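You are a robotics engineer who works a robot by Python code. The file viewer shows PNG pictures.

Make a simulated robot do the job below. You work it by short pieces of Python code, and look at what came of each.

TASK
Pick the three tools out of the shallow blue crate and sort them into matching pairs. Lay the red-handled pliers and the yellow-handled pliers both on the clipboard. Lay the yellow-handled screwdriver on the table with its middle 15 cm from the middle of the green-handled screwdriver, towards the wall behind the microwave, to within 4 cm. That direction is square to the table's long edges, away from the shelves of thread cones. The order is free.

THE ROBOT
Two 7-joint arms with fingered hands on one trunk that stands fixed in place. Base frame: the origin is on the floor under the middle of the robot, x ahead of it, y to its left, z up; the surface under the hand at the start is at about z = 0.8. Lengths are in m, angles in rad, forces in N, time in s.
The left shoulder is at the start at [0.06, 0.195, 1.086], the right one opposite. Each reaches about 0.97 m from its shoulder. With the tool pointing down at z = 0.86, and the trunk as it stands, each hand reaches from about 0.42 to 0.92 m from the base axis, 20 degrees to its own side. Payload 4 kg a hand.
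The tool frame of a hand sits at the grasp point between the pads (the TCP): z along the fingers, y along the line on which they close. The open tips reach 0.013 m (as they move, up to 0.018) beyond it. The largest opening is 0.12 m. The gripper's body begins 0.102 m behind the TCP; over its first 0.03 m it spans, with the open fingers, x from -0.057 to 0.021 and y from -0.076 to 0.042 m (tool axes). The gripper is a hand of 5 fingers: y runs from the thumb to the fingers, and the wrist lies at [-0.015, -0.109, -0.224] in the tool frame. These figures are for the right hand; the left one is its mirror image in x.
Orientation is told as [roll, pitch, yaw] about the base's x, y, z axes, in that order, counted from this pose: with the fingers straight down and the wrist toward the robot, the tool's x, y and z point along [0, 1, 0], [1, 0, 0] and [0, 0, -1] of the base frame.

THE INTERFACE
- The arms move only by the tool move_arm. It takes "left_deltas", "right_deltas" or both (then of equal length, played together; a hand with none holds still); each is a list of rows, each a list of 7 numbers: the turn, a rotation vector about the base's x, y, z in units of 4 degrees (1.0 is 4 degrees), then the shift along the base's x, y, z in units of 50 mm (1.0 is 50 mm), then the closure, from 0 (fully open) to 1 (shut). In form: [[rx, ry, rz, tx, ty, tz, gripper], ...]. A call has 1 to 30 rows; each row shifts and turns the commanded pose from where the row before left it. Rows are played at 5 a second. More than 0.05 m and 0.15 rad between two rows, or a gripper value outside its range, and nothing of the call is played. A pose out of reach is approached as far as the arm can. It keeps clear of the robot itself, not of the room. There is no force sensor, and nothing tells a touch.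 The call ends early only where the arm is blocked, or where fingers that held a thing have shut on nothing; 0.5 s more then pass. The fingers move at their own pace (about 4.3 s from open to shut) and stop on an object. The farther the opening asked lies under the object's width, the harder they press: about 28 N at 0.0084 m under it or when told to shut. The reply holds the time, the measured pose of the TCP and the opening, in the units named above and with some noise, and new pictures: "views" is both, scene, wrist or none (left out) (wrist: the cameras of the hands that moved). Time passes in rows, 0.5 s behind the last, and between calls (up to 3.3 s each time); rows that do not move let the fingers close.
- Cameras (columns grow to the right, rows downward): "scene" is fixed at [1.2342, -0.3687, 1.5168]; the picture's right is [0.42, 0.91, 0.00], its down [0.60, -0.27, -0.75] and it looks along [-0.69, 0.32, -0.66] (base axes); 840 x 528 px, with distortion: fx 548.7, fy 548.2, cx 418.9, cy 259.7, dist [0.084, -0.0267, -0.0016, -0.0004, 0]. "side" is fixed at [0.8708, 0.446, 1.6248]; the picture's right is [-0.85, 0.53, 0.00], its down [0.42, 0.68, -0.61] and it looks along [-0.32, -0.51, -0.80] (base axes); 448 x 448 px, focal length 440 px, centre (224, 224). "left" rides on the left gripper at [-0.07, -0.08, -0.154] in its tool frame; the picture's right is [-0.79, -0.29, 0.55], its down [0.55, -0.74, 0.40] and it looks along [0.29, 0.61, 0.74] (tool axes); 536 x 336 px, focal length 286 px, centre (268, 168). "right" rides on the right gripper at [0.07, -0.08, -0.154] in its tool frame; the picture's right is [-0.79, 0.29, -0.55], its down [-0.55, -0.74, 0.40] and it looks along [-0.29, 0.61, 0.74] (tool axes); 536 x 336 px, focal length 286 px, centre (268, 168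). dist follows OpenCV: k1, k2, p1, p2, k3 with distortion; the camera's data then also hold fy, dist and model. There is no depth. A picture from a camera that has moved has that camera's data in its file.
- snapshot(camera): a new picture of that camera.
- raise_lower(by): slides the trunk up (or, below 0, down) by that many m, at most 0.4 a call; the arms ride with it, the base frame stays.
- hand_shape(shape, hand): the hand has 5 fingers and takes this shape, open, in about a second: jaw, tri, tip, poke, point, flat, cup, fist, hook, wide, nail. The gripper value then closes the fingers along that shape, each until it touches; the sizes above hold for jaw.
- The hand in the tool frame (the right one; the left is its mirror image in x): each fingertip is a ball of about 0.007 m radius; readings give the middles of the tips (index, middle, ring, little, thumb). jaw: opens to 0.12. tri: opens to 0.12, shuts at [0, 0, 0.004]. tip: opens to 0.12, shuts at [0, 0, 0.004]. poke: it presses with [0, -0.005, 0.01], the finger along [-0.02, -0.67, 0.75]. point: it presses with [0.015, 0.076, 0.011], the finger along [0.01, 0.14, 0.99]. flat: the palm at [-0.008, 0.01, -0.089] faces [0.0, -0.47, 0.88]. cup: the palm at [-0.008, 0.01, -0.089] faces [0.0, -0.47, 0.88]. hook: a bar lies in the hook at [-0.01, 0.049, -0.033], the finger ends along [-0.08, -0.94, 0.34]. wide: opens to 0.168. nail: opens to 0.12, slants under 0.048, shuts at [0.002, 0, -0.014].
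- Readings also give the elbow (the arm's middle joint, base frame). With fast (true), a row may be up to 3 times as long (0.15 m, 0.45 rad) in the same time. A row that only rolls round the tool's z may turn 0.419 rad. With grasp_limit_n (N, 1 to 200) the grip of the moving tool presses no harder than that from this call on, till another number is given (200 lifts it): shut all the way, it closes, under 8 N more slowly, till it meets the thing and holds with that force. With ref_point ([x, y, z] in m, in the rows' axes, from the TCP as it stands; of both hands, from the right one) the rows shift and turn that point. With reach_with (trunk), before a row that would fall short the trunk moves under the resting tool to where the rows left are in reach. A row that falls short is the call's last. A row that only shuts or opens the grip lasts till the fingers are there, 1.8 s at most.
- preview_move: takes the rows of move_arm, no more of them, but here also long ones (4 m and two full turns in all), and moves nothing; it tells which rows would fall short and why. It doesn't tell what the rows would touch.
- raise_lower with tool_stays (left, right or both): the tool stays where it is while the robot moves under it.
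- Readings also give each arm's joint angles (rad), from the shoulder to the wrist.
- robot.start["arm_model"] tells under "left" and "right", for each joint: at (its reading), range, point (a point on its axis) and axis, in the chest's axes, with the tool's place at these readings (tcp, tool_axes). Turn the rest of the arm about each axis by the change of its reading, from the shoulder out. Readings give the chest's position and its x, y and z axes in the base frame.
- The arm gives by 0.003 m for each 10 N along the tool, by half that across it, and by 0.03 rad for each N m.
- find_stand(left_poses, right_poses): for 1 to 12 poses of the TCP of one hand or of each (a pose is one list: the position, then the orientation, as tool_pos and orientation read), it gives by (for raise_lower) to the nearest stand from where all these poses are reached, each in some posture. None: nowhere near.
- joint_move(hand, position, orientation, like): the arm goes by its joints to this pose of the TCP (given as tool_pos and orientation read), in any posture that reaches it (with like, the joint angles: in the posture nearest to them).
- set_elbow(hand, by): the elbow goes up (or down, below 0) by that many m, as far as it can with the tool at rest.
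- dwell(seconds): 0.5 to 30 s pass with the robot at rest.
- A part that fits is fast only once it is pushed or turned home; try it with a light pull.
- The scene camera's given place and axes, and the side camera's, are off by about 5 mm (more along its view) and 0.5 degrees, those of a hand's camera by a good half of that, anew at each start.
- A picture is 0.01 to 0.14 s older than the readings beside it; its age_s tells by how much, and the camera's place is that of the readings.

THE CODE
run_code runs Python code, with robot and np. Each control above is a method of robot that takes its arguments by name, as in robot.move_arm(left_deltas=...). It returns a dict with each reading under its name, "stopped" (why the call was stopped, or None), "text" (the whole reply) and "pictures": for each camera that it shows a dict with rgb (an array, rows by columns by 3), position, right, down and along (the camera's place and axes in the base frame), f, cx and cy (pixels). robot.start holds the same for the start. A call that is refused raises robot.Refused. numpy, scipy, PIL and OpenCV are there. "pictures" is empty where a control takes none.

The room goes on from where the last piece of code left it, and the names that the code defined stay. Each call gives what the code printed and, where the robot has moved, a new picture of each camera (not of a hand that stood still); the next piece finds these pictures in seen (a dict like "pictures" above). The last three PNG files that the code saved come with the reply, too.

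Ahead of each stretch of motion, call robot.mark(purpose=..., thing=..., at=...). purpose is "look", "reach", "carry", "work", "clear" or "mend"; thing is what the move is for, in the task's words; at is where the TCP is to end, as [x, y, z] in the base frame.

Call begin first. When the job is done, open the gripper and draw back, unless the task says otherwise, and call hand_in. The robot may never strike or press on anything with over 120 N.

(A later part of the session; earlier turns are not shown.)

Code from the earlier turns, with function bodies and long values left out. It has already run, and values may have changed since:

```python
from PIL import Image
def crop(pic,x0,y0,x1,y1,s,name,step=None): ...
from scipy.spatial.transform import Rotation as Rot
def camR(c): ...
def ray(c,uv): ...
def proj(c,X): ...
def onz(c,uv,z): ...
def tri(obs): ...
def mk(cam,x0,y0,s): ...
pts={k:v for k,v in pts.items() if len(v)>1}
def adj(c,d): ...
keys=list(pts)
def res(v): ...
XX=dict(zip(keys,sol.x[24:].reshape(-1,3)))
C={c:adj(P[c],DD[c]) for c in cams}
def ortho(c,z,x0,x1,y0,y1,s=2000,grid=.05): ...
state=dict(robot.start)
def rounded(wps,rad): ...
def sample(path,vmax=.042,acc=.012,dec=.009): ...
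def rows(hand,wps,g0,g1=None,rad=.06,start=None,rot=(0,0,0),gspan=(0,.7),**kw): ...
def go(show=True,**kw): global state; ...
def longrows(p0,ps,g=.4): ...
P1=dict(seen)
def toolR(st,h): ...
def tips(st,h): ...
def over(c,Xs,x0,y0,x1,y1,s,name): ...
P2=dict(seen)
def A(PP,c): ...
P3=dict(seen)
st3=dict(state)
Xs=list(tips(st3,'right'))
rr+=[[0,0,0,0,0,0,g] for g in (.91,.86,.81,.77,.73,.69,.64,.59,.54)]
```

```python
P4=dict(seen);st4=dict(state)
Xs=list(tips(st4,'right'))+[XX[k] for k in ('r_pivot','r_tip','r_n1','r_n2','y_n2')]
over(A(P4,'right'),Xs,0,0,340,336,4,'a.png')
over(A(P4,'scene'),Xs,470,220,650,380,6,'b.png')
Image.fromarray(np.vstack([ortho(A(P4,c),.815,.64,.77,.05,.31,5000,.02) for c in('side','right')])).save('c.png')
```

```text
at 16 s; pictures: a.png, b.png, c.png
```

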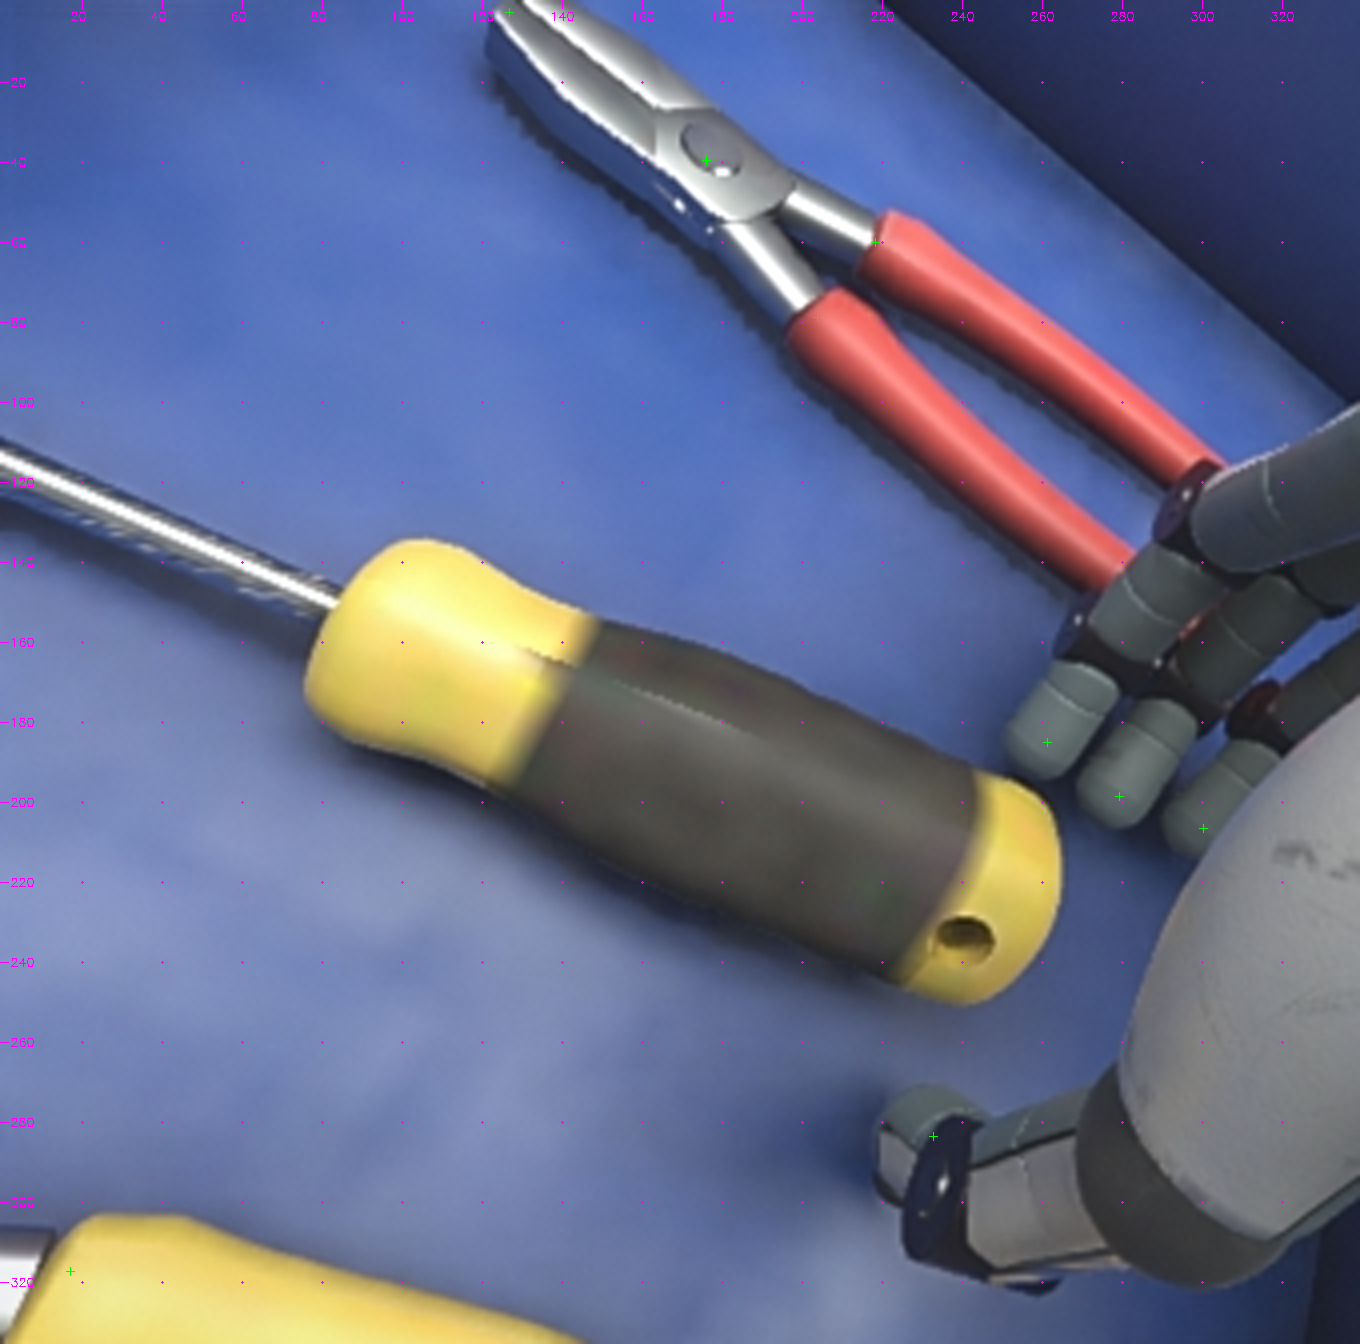

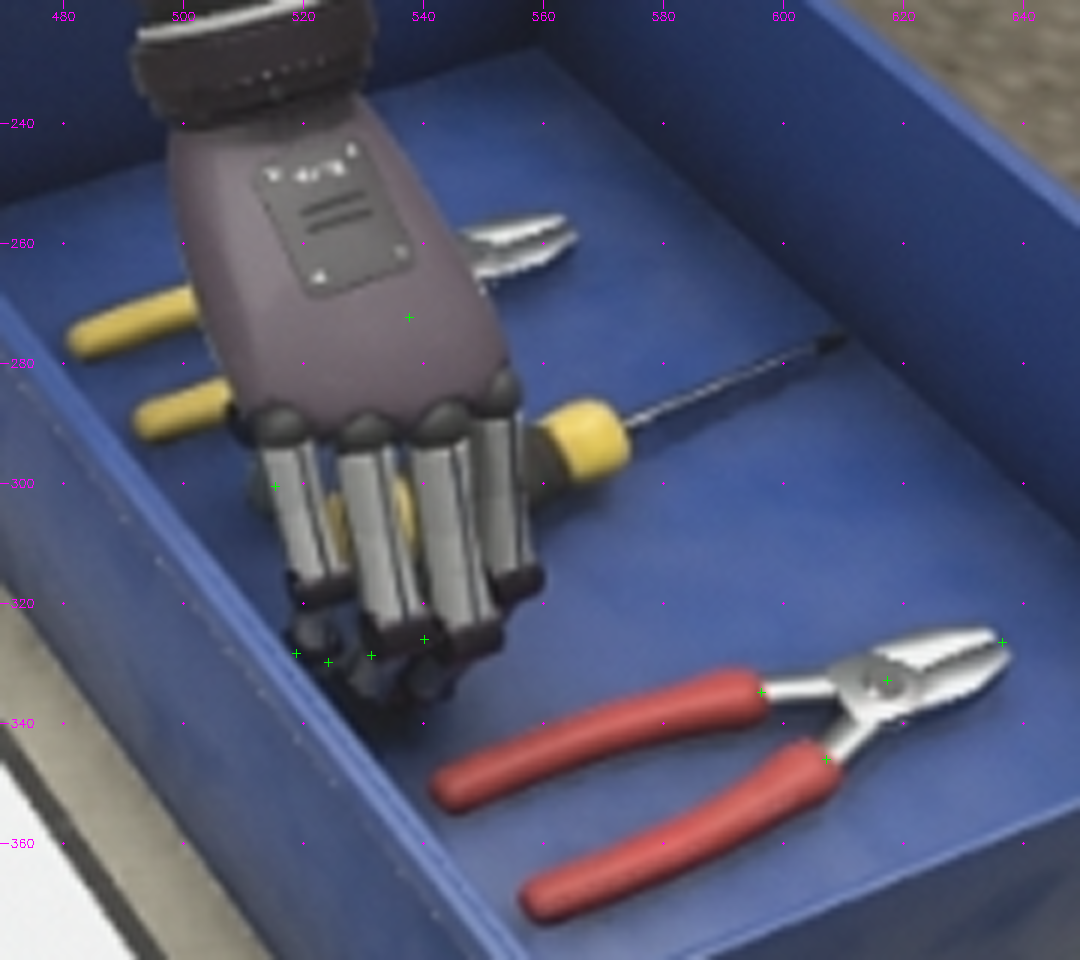

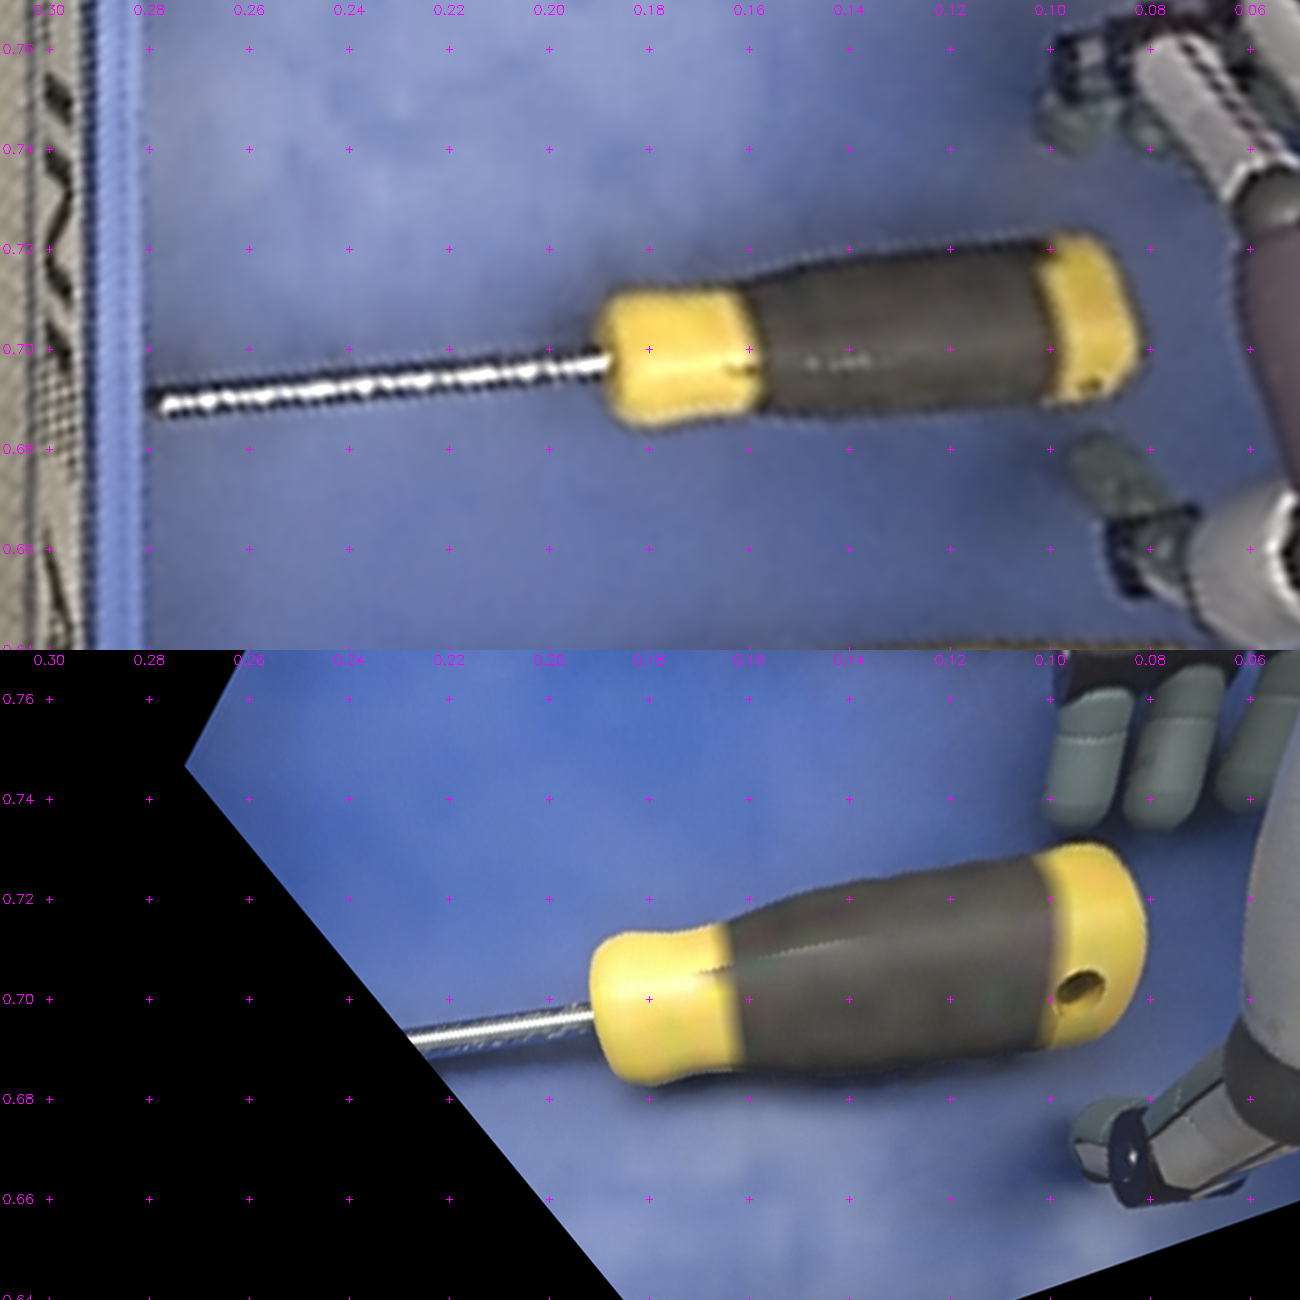

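```python
robot.mark(purpose="mend",thing="yellow-handled screwdriver",at=[0.7012,0.159,0.8205])
rr=rows('right',[(0.7012,0.159,0.8205)],.54,rot=(0,0,np.radians(11)),vmax=.02,acc=.008,dec=.006)
rr+=[[0,0,0,0,0,0,1.0]]
r=go(right_deltas=rr,grasp_limit_n=8)
```

```text
right t 20.0 [0.7023, 0.1588, 0.8208] [0.0, 0.005, 0.191] gap 0.0214 
 tips [[0.006, 0.0145, 0.0051], [-0.011, 0.0159, 0.004], [-0.0283, 0.0146, 0.0008], [-0.0416, 0.0129, -0.015], [0.0011, -0.0225, 0.0044]] 
 elbow [0.3902, -0.1383, 1.2001] q [-0.227, 1.216, 0.396, 1.435, -1.768, 0.7, 1.538]
stopped None chest [0.0025, 0.0014, 1.085]
at 20 s; pictures: scene, right, side
```

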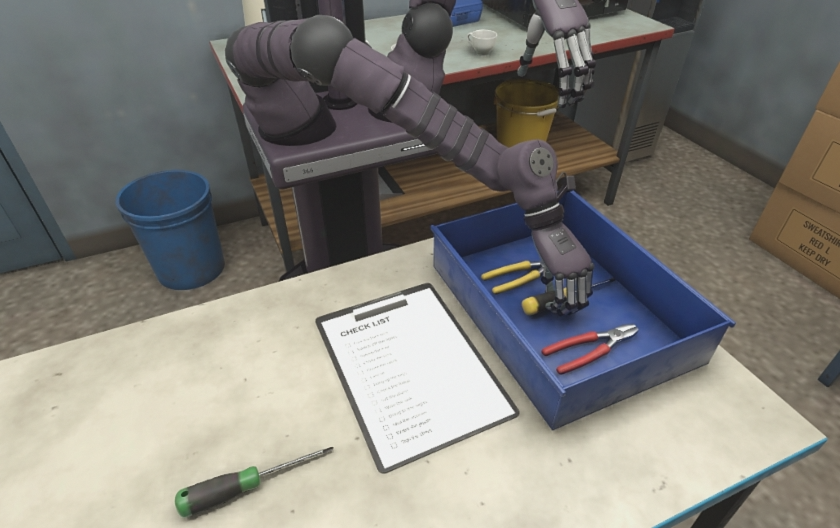

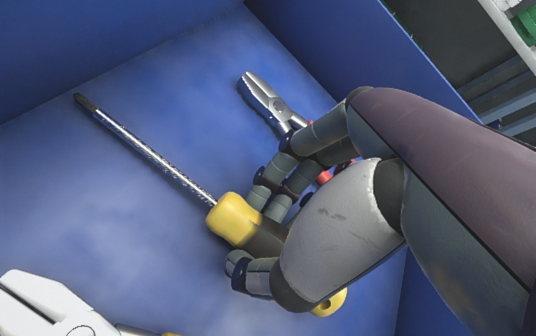

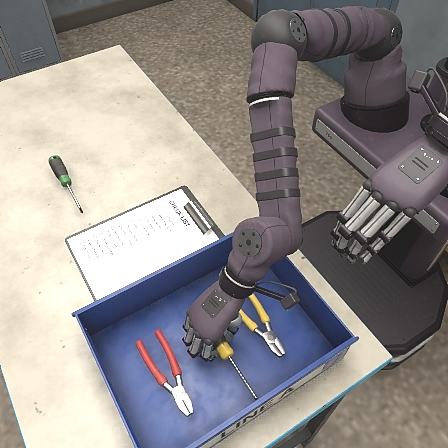

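```python
P5=dict(seen);st5=dict(state)
robot.mark(purpose="carry",thing="yellow-handled screwdriver",at=[0.658,-0.43,0.817])
r=go(right_deltas=rows('right',[(0.702,0.148,0.855)],1,acc=.005,dec=.006))
```

```text
right t 21.4 [0.7021, 0.1481, 0.8545] [0.001, 0.005, 0.191] gap 0.0211 
 tips [[0.006, 0.0145, 0.0051], [-0.011, 0.0159, 0.004], [-0.0283, 0.0146, 0.0008], [-0.0416, 0.0129, -0.015], [0.0011, -0.0225, 0.0044]] 
 elbow [0.3839, -0.1513, 1.2243] q [-0.22, 1.143, 0.417, 1.473, -1.705, 0.714, 1.482]
stopped None chest [0.0025, 0.0013, 1.085]
at 21 s; pictures: scene, right, side
```

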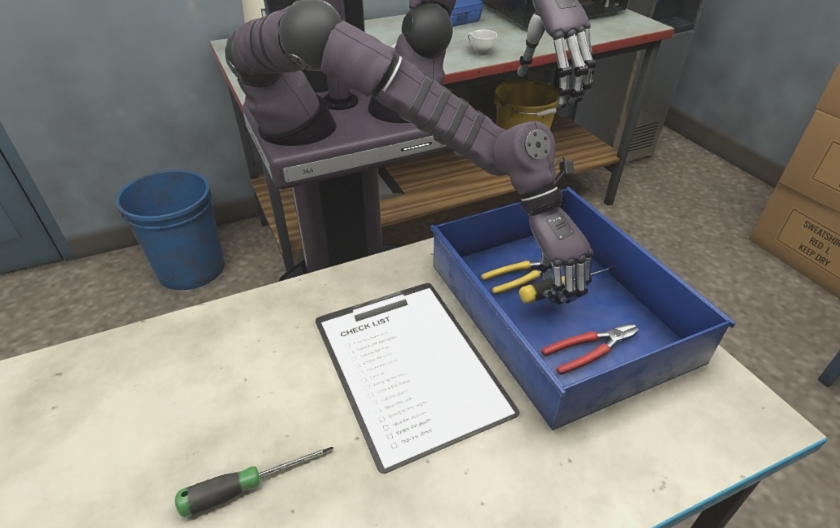

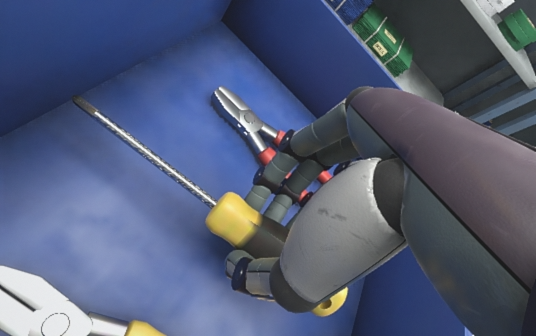

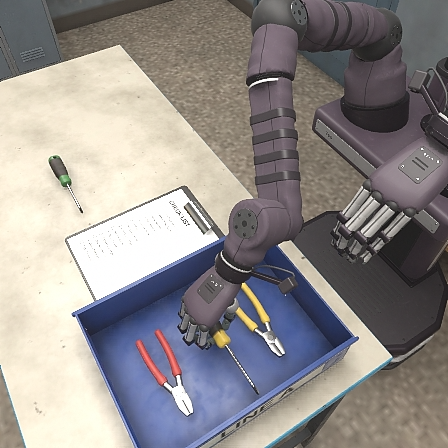

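```python
P6=dict(seen);st6=dict(state)
tip,e=tri([(A(P6,'scene'),np.array([613,267.])),(A(P6,'side'),np.array([256.5,393.])),(A(P6,'right'),np.array([73.,97.]))]);print(tip,e)
neck,e=tri([(A(P6,'side'),np.array([226.5,345.])),(A(P6,'right'),np.array([214.,206.]))]);print(neck,e)
d=tip-neck;yaw=np.arctan2(-d[0],d[1]);print('yaw',np.degrees(yaw))
off=Rot.from_rotvec([0,0,-yaw]).apply(neck-np.array(state['right_tool_pos']));print(off)
goal=np.array([0.655,-0.400,0])-off;goal[2]=0.8175;print(goal)
rr=rows('right',[(0.70,0.125,0.965),(goal[0],goal[1],0.955),(goal[0],goal[1],0.835)],1,rad=[.08,.11],rot=(0,0,-yaw),vmax=.04,acc=.008,dec=.006)
print(len(rr));print(np.array(state['right_tool_pos'])+np.cumsum(np.array(rr)[:,3:6]*.05,0))
```

```text
[0.6964 0.2782 0.84  ] [array([0.6, 0.2]), array([ 1.1, -0.2]), array([3.5, 1.1])]
[0.6983 0.1778 0.8473] [array([-0.5, -0.5]), array([-2. , -0.8])]
yaw 1.0606118358930703
[-0.0033  0.0298 -0.0072]
[ 0.6583 -0.4298  0.8175]
24
[[ 0.702   0.1471  0.8592]
 [ 0.7018  0.1445  0.8716]
 [ 0.7014  0.1402  0.8917]
 [ 0.7006  0.1304  0.9185]
 [ 0.6987  0.1074  0.9463]
 [ 0.696   0.0713  0.9616]
 [ 0.693   0.0319  0.9633]
 [ 0.69   -0.0077  0.9626]
 [ 0.687  -0.0472  0.9619]
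 [ 0.6841 -0.0868  0.9612]
 [ 0.6811 -0.1263  0.9605]
 [ 0.6781 -0.1659  0.9598]
 [ 0.6751 -0.2054  0.959 ]
 [ 0.6722 -0.245   0.9583]
 [ 0.6692 -0.2845  0.9576]
 [ 0.6662 -0.324   0.9568]
 [ 0.6633 -0.363   0.9508]
 [ 0.6607 -0.3969  0.933 ]
 [ 0.6592 -0.417   0.9075]
 [ 0.6585 -0.4259  0.8823]
 [ 0.6583 -0.4291  0.8618]
 [ 0.6583 -0.4297  0.8469]
 [ 0.6583 -0.4298  0.838 ]
 [ 0.6583 -0.4298  0.835 ]]
at 21 s; pictures: none, as the robot has not moved
```

```python
robot.mark(purpose="carry",thing="yellow-handled screwdriver",at=[float(v) for v in goal])
r=go(right_deltas=rr)
```

```text
right t 27.1 [0.6581, -0.4312, 0.8341] [0.001, -0.001, 0.176] gap 0.0201 
 tips [[0.006, 0.0145, 0.0051], [-0.011, 0.0159, 0.004], [-0.0267, 0.0149, 0.0002], [-0.0416, 0.0129, -0.015], [-0.0006, -0.0227, 0.0044]] 
 elbow [0.2414, -0.4396, 1.2587] q [0.831, 0.702, 0.557, 1.73, -1.094, 0.239, 0.211]
stopped None chest [-0.0004, -0.0013, 1.087]
at 27 s; pictures: scene, right, side
```

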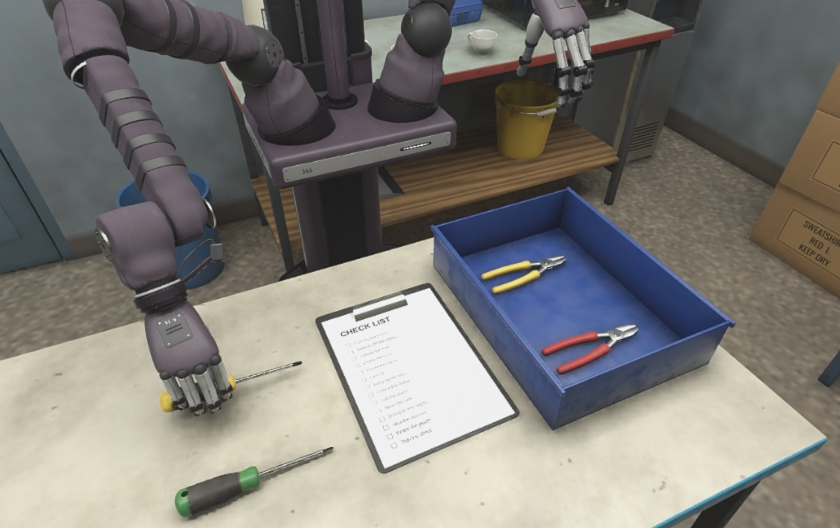

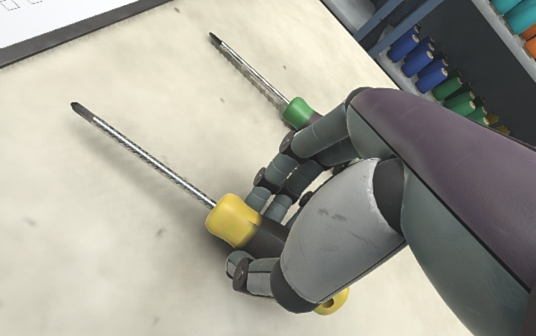

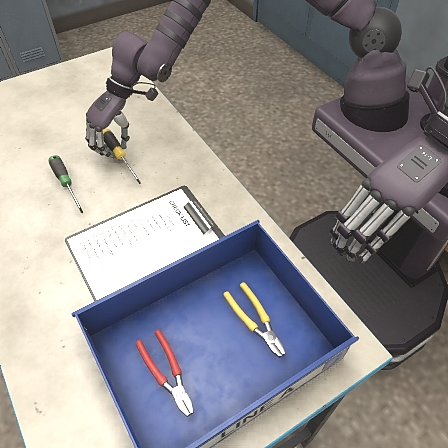

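```python
P7=dict(seen);st7=dict(state)
r=go(right_deltas=rows('right',[(0.6583,-0.431,0.8168)],1,acc=.005,dec=.003))
if r['stopped'] is None:
    robot.mark(purpose="clear",thing="yellow-handled screwdriver",at=[0.53,-0.42,1.04])
    rr=[[0,0,0,0,0,0,g] for g in (.81,.77,.73,.685,.64,.595,.55,.51,.5)]
    rr+=rows('right',[(0.6583,-0.431,0.93),(0.53,-0.42,1.04)],.5,.2,rad=.06,acc=.008,gspan=(.3,1))
    r=go(right_deltas=rr)
```

```text
right t 28.4 [0.6579, -0.4301, 0.8181] [0.003, -0.001, 0.176] gap 0.0201 
 tips [[0.006, 0.0145, 0.0051], [-0.011, 0.0159, 0.004], [-0.0267, 0.0149, 0.0002], [-0.0416, 0.0129, -0.015], [-0.0006, -0.0227, 0.0044]] 
 elbow [0.2528, -0.4408, 1.2537] q [0.796, 0.723, 0.492, 1.726, -1.121, 0.192, 0.243]
stopped None chest [-0.0004, -0.0013, 1.087]
right t 34.5 [0.531, -0.4177, 1.04] [0.001, -0.001, 0.176] gap 0.0959 
 tips [[0.0066, 0.0536, 0.0049], [-0.0107, 0.0551, 0.0054], [-0.0281, 0.0551, -0.0001], [-0.043, 0.0576, -0.0153], [0.0008, -0.056, 0.004]] 
 elbow [0.0961, -0.3587, 1.3927] q [1.525, 0.122, 1.3, 1.932, -0.26, 0.52, -0.375]
stopped None chest [0.0011, -0.0007, 1.085]
at 34 s; pictures: scene, right, side
```

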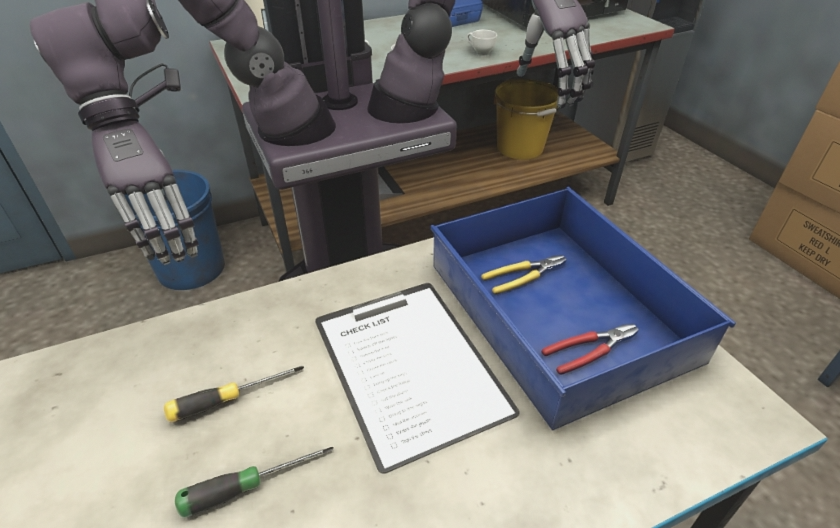

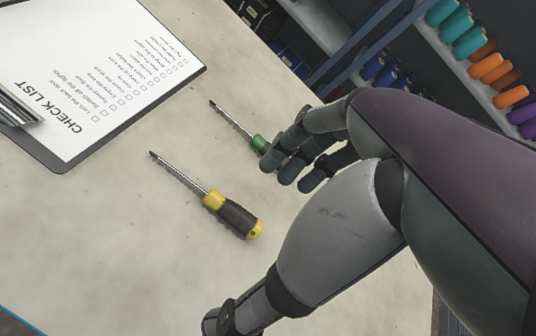

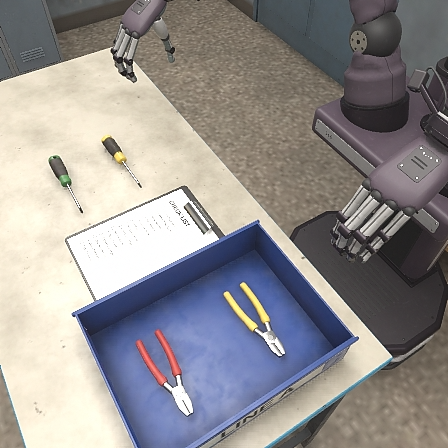

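```python
P8=dict(seen)
Image.fromarray(np.hstack([ortho(A(P8,c),.812,.6,.86,-.54,-.26,2400,.05) for c in('scene','side')])).save('a.png')
Image.fromarray(np.vstack([np.hstack([ortho(c,.8105,.77,.85,.05,.25,4000,.02) for c in row]) for row in[(A(P8,'side'),A(P8,'scene')),(A(P1,'right'),A(P2,'right')),(A(P3,'right'),A(P4,'right'))]])).save('b.png')
obs=[(C[c],uv) for c,uv in pts['r_pivot']]+[(A(P1,'right'),np.array([734/4-.5,40+213/4-.5])),(A(P2,'right'),np.array([30+686/4-.5,40+60/4-.5])),(A(P3,'right'),np.array([10+639/4-.5,80+124/4-.5])),(A(P4,'right'),np.array([710/4-.5,149/4-.5]))]
print(tri(obs))
```

```text
(array([0.8107, 0.1994, 0.8144]), [array([ 0.6, -0.2]), array([-0.4, -0.7]), array([-0.1, -0.2]), array([-0.5, -1.3]), array([-1.2,  0.3]), array([-0.1,  0.4]), array([0.2, 2. ])])
at 34 s; pictures: a.png, b.png
```

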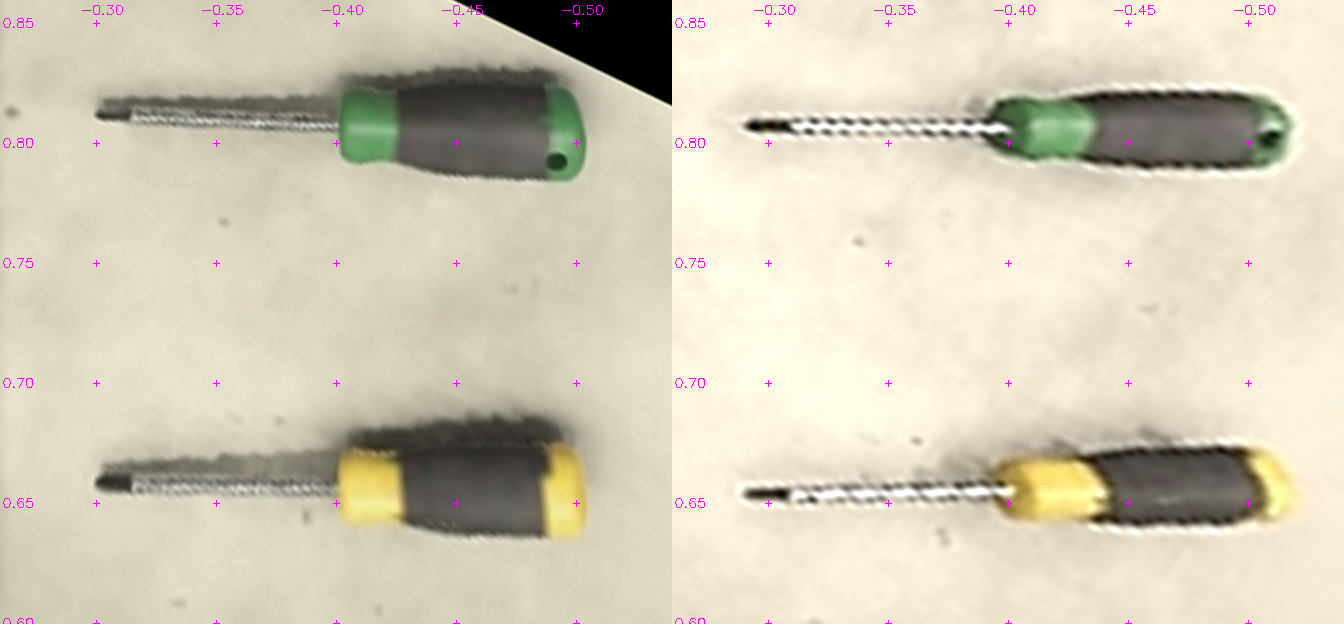

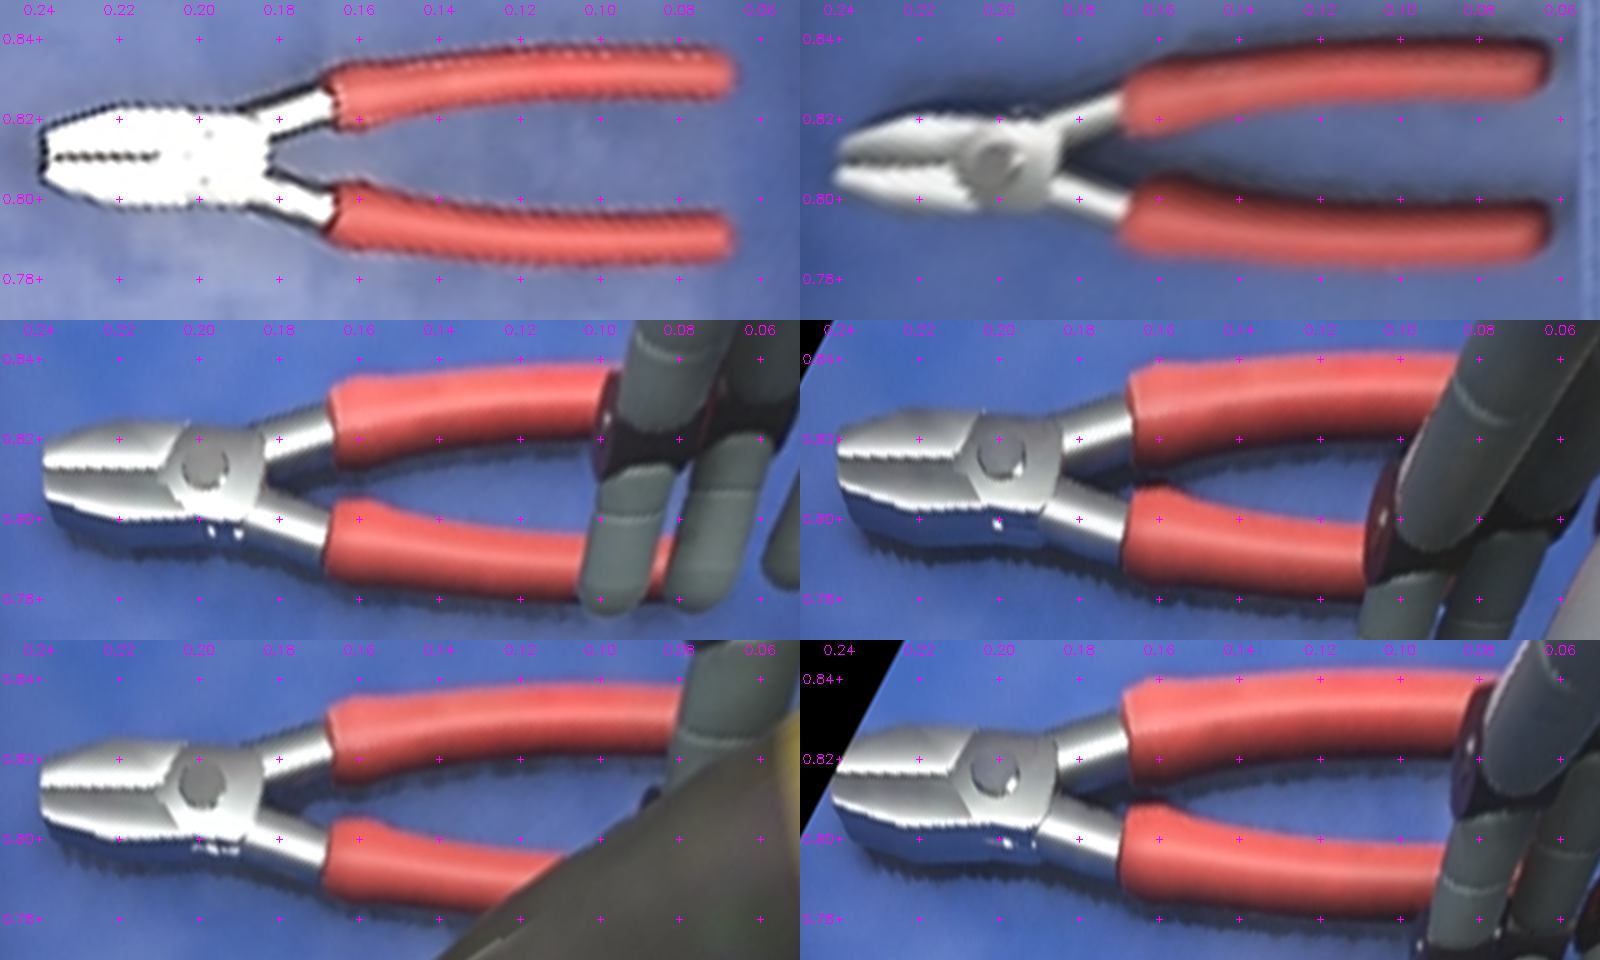

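```python
robot.mark(purpose="reach",thing="yellow-handled pliers",at=[0.611,0.150,0.815])
rr=rows('left',[(0.611,0.150,0.99),(0.611,0.150,0.85)],0,.36,rad=.08,rot=(0,-.015,0),vmax=.036,acc=.01,dec=.007)
r=go(left_deltas=rr,views='both')
P9=dict(r['pictures']);st9=dict(state)
Xs=[XX[k] for k in keys if k[0] in 'yr' and k[1]=='_']+list(tips(st9,'left'))
over(A(P9,'left'),Xs,190,40,536,336,4,'a.png')
Image.fromarray(ortho(A(P9,'left'),.810,.56,.86,.04,.26,3500,.02)).save('b.png')
print(tips(st9,'left'))
```

```text
left t 38.3 [0.6098, 0.1502, 0.8503] [-0.004, -0.013, 0.001] gap 0.0763 
 tips [[-0.0059, 0.0449, 0.005], [0.0107, 0.0459, 0.0038], [0.0274, 0.0456, 0.0], [0.0426, 0.0487, -0.0151], [0.0002, -0.0457, 0.0048]] 
 elbow [0.2841, 0.3374, 1.3184] q [0.283, 0.607, 0.267, 2.178, -2.342, 0.492, 2.037]
stopped None chest [0.0021, 0.0001, 1.0847]
[[0.6548 0.1443 0.8459]
 [0.6557 0.1609 0.8471]
 [0.6554 0.1776 0.8508]
 [0.6583 0.1929 0.8659]
 [0.5642 0.1503 0.8449]]
at 38 s; pictures: scene, left, side, a.png, b.png
```

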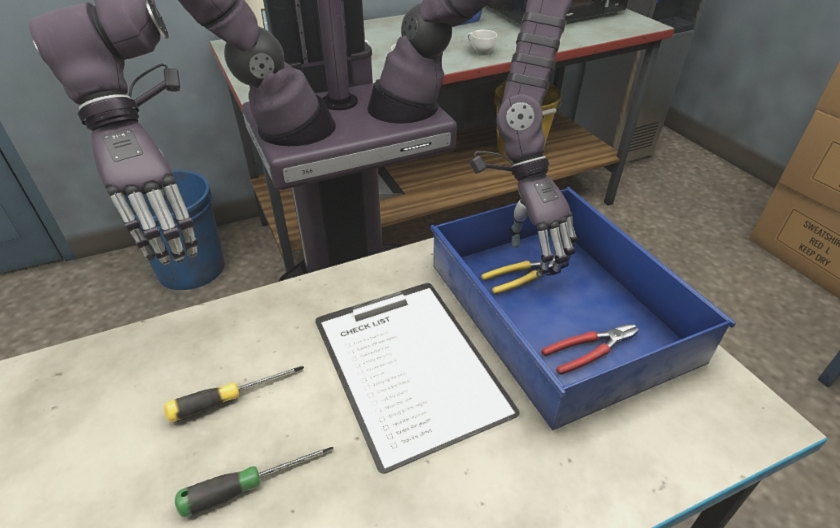

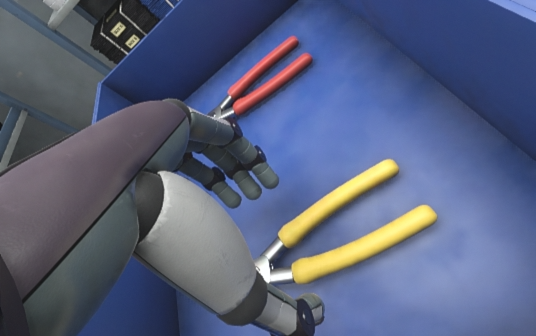

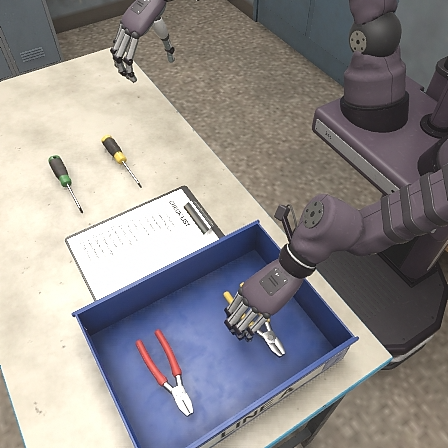

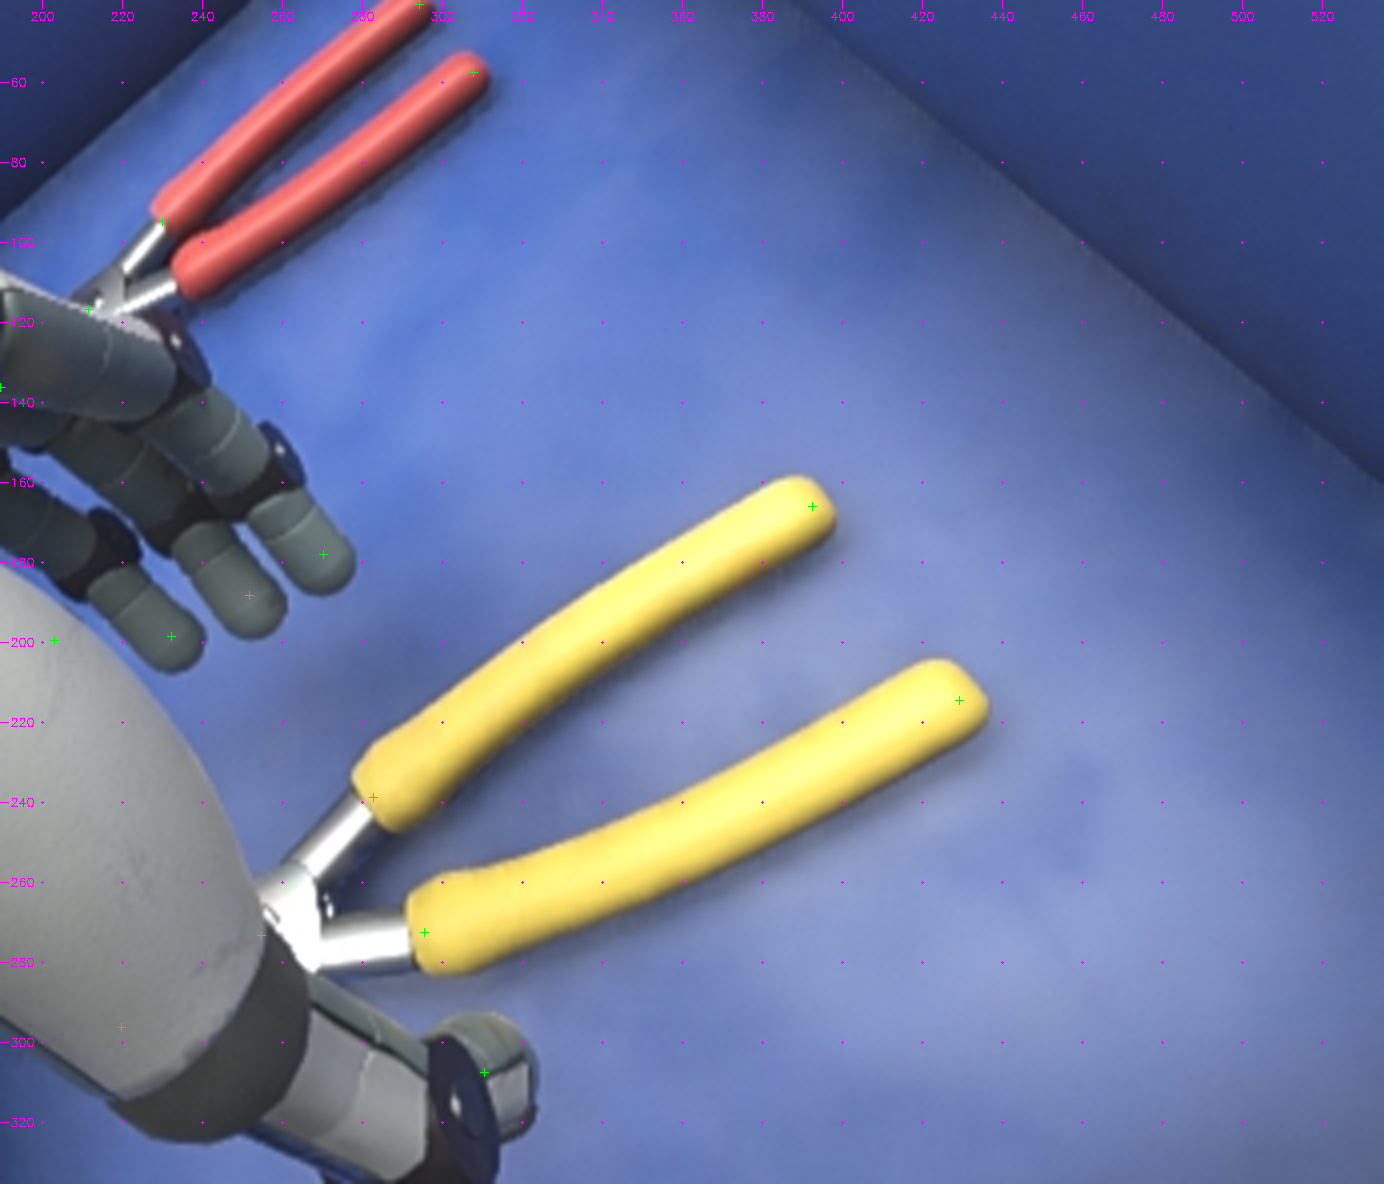

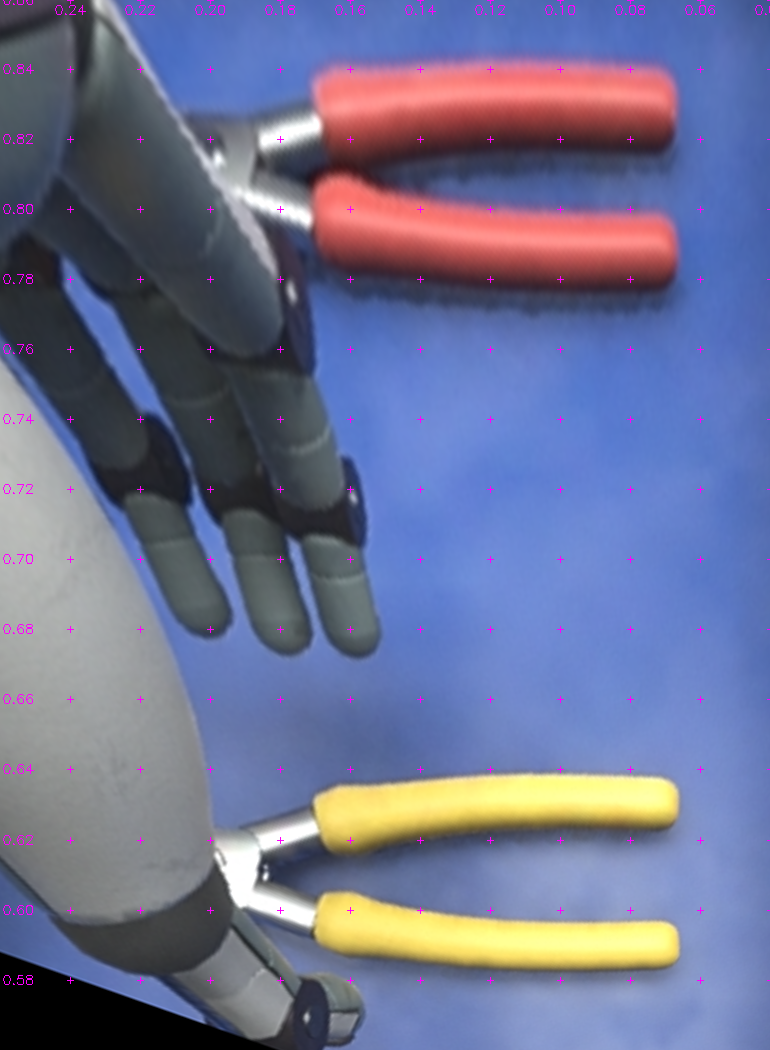

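```python
rr=rows('left',[(0.6108,0.1515,0.8148)],.36,.42,acc=.007,dec=.004)
rr+=[[0,0,0,0,0,0,1.0]]
r=go(left_deltas=rr,grasp_limit_n=11)
print(tips(state,'left'))
```

```text
left t 41.5 [0.6093, 0.1522, 0.8177] [-0.006, -0.006, -0.001] gap 0.0428 
 tips [[-0.0066, 0.028, 0.0039], [0.0111, 0.0273, 0.0043], [0.0266, 0.023, 0.0005], [0.0418, 0.0262, -0.0146], [0.0, -0.031, 0.0038]] 
 elbow [0.3025, 0.3478, 1.2911] q [0.335, 0.696, 0.283, 2.152, -2.445, 0.534, 2.087]
stopped None chest [0.0016, 0.0001, 1.0847]
[[0.6373 0.1455 0.814 ]
 [0.6366 0.1632 0.8135]
 [0.6323 0.1788 0.8172]
 [0.6355 0.1941 0.8322]
 [0.5783 0.1522 0.8137]]
at 42 s; pictures: scene, left, side
```

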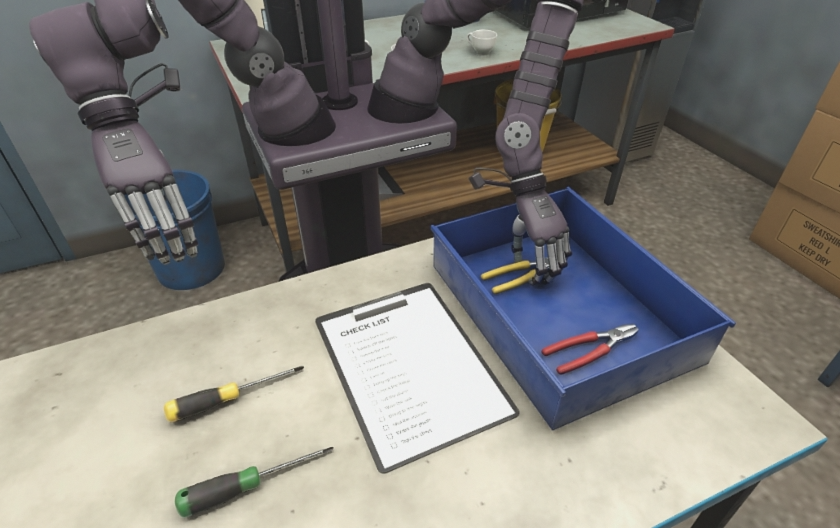

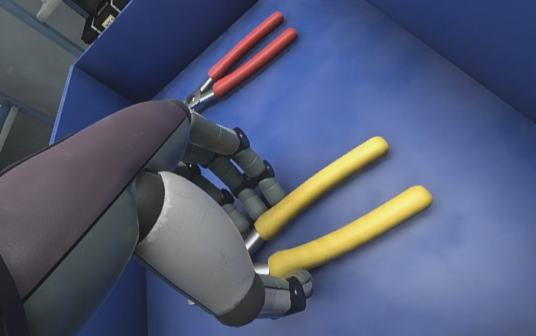

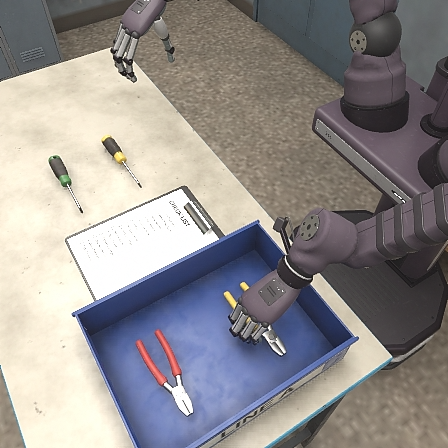

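```python
P10=dict(seen);st10=dict(state)
Xs=[XX[k] for k in keys if k[0] in 'yr' and k[1]=='_']+list(tips(st10,'left'))
over(A(P10,'left'),Xs,170,0,470,336,4,'a.png')
over(A(P10,'scene'),Xs,470,210,590,310,9,'b.png')
Image.fromarray(ortho(A(P10,'left'),.810,.56,.86,.04,.26,3500,.02)).save('c.png')
print(P10['left']['position'],P9['left']['position'])
```

```text
[0.5293 0.083  0.9705] [0.5284 0.0809 1.0038]
at 42 s; pictures: a.png, b.png, c.png
```

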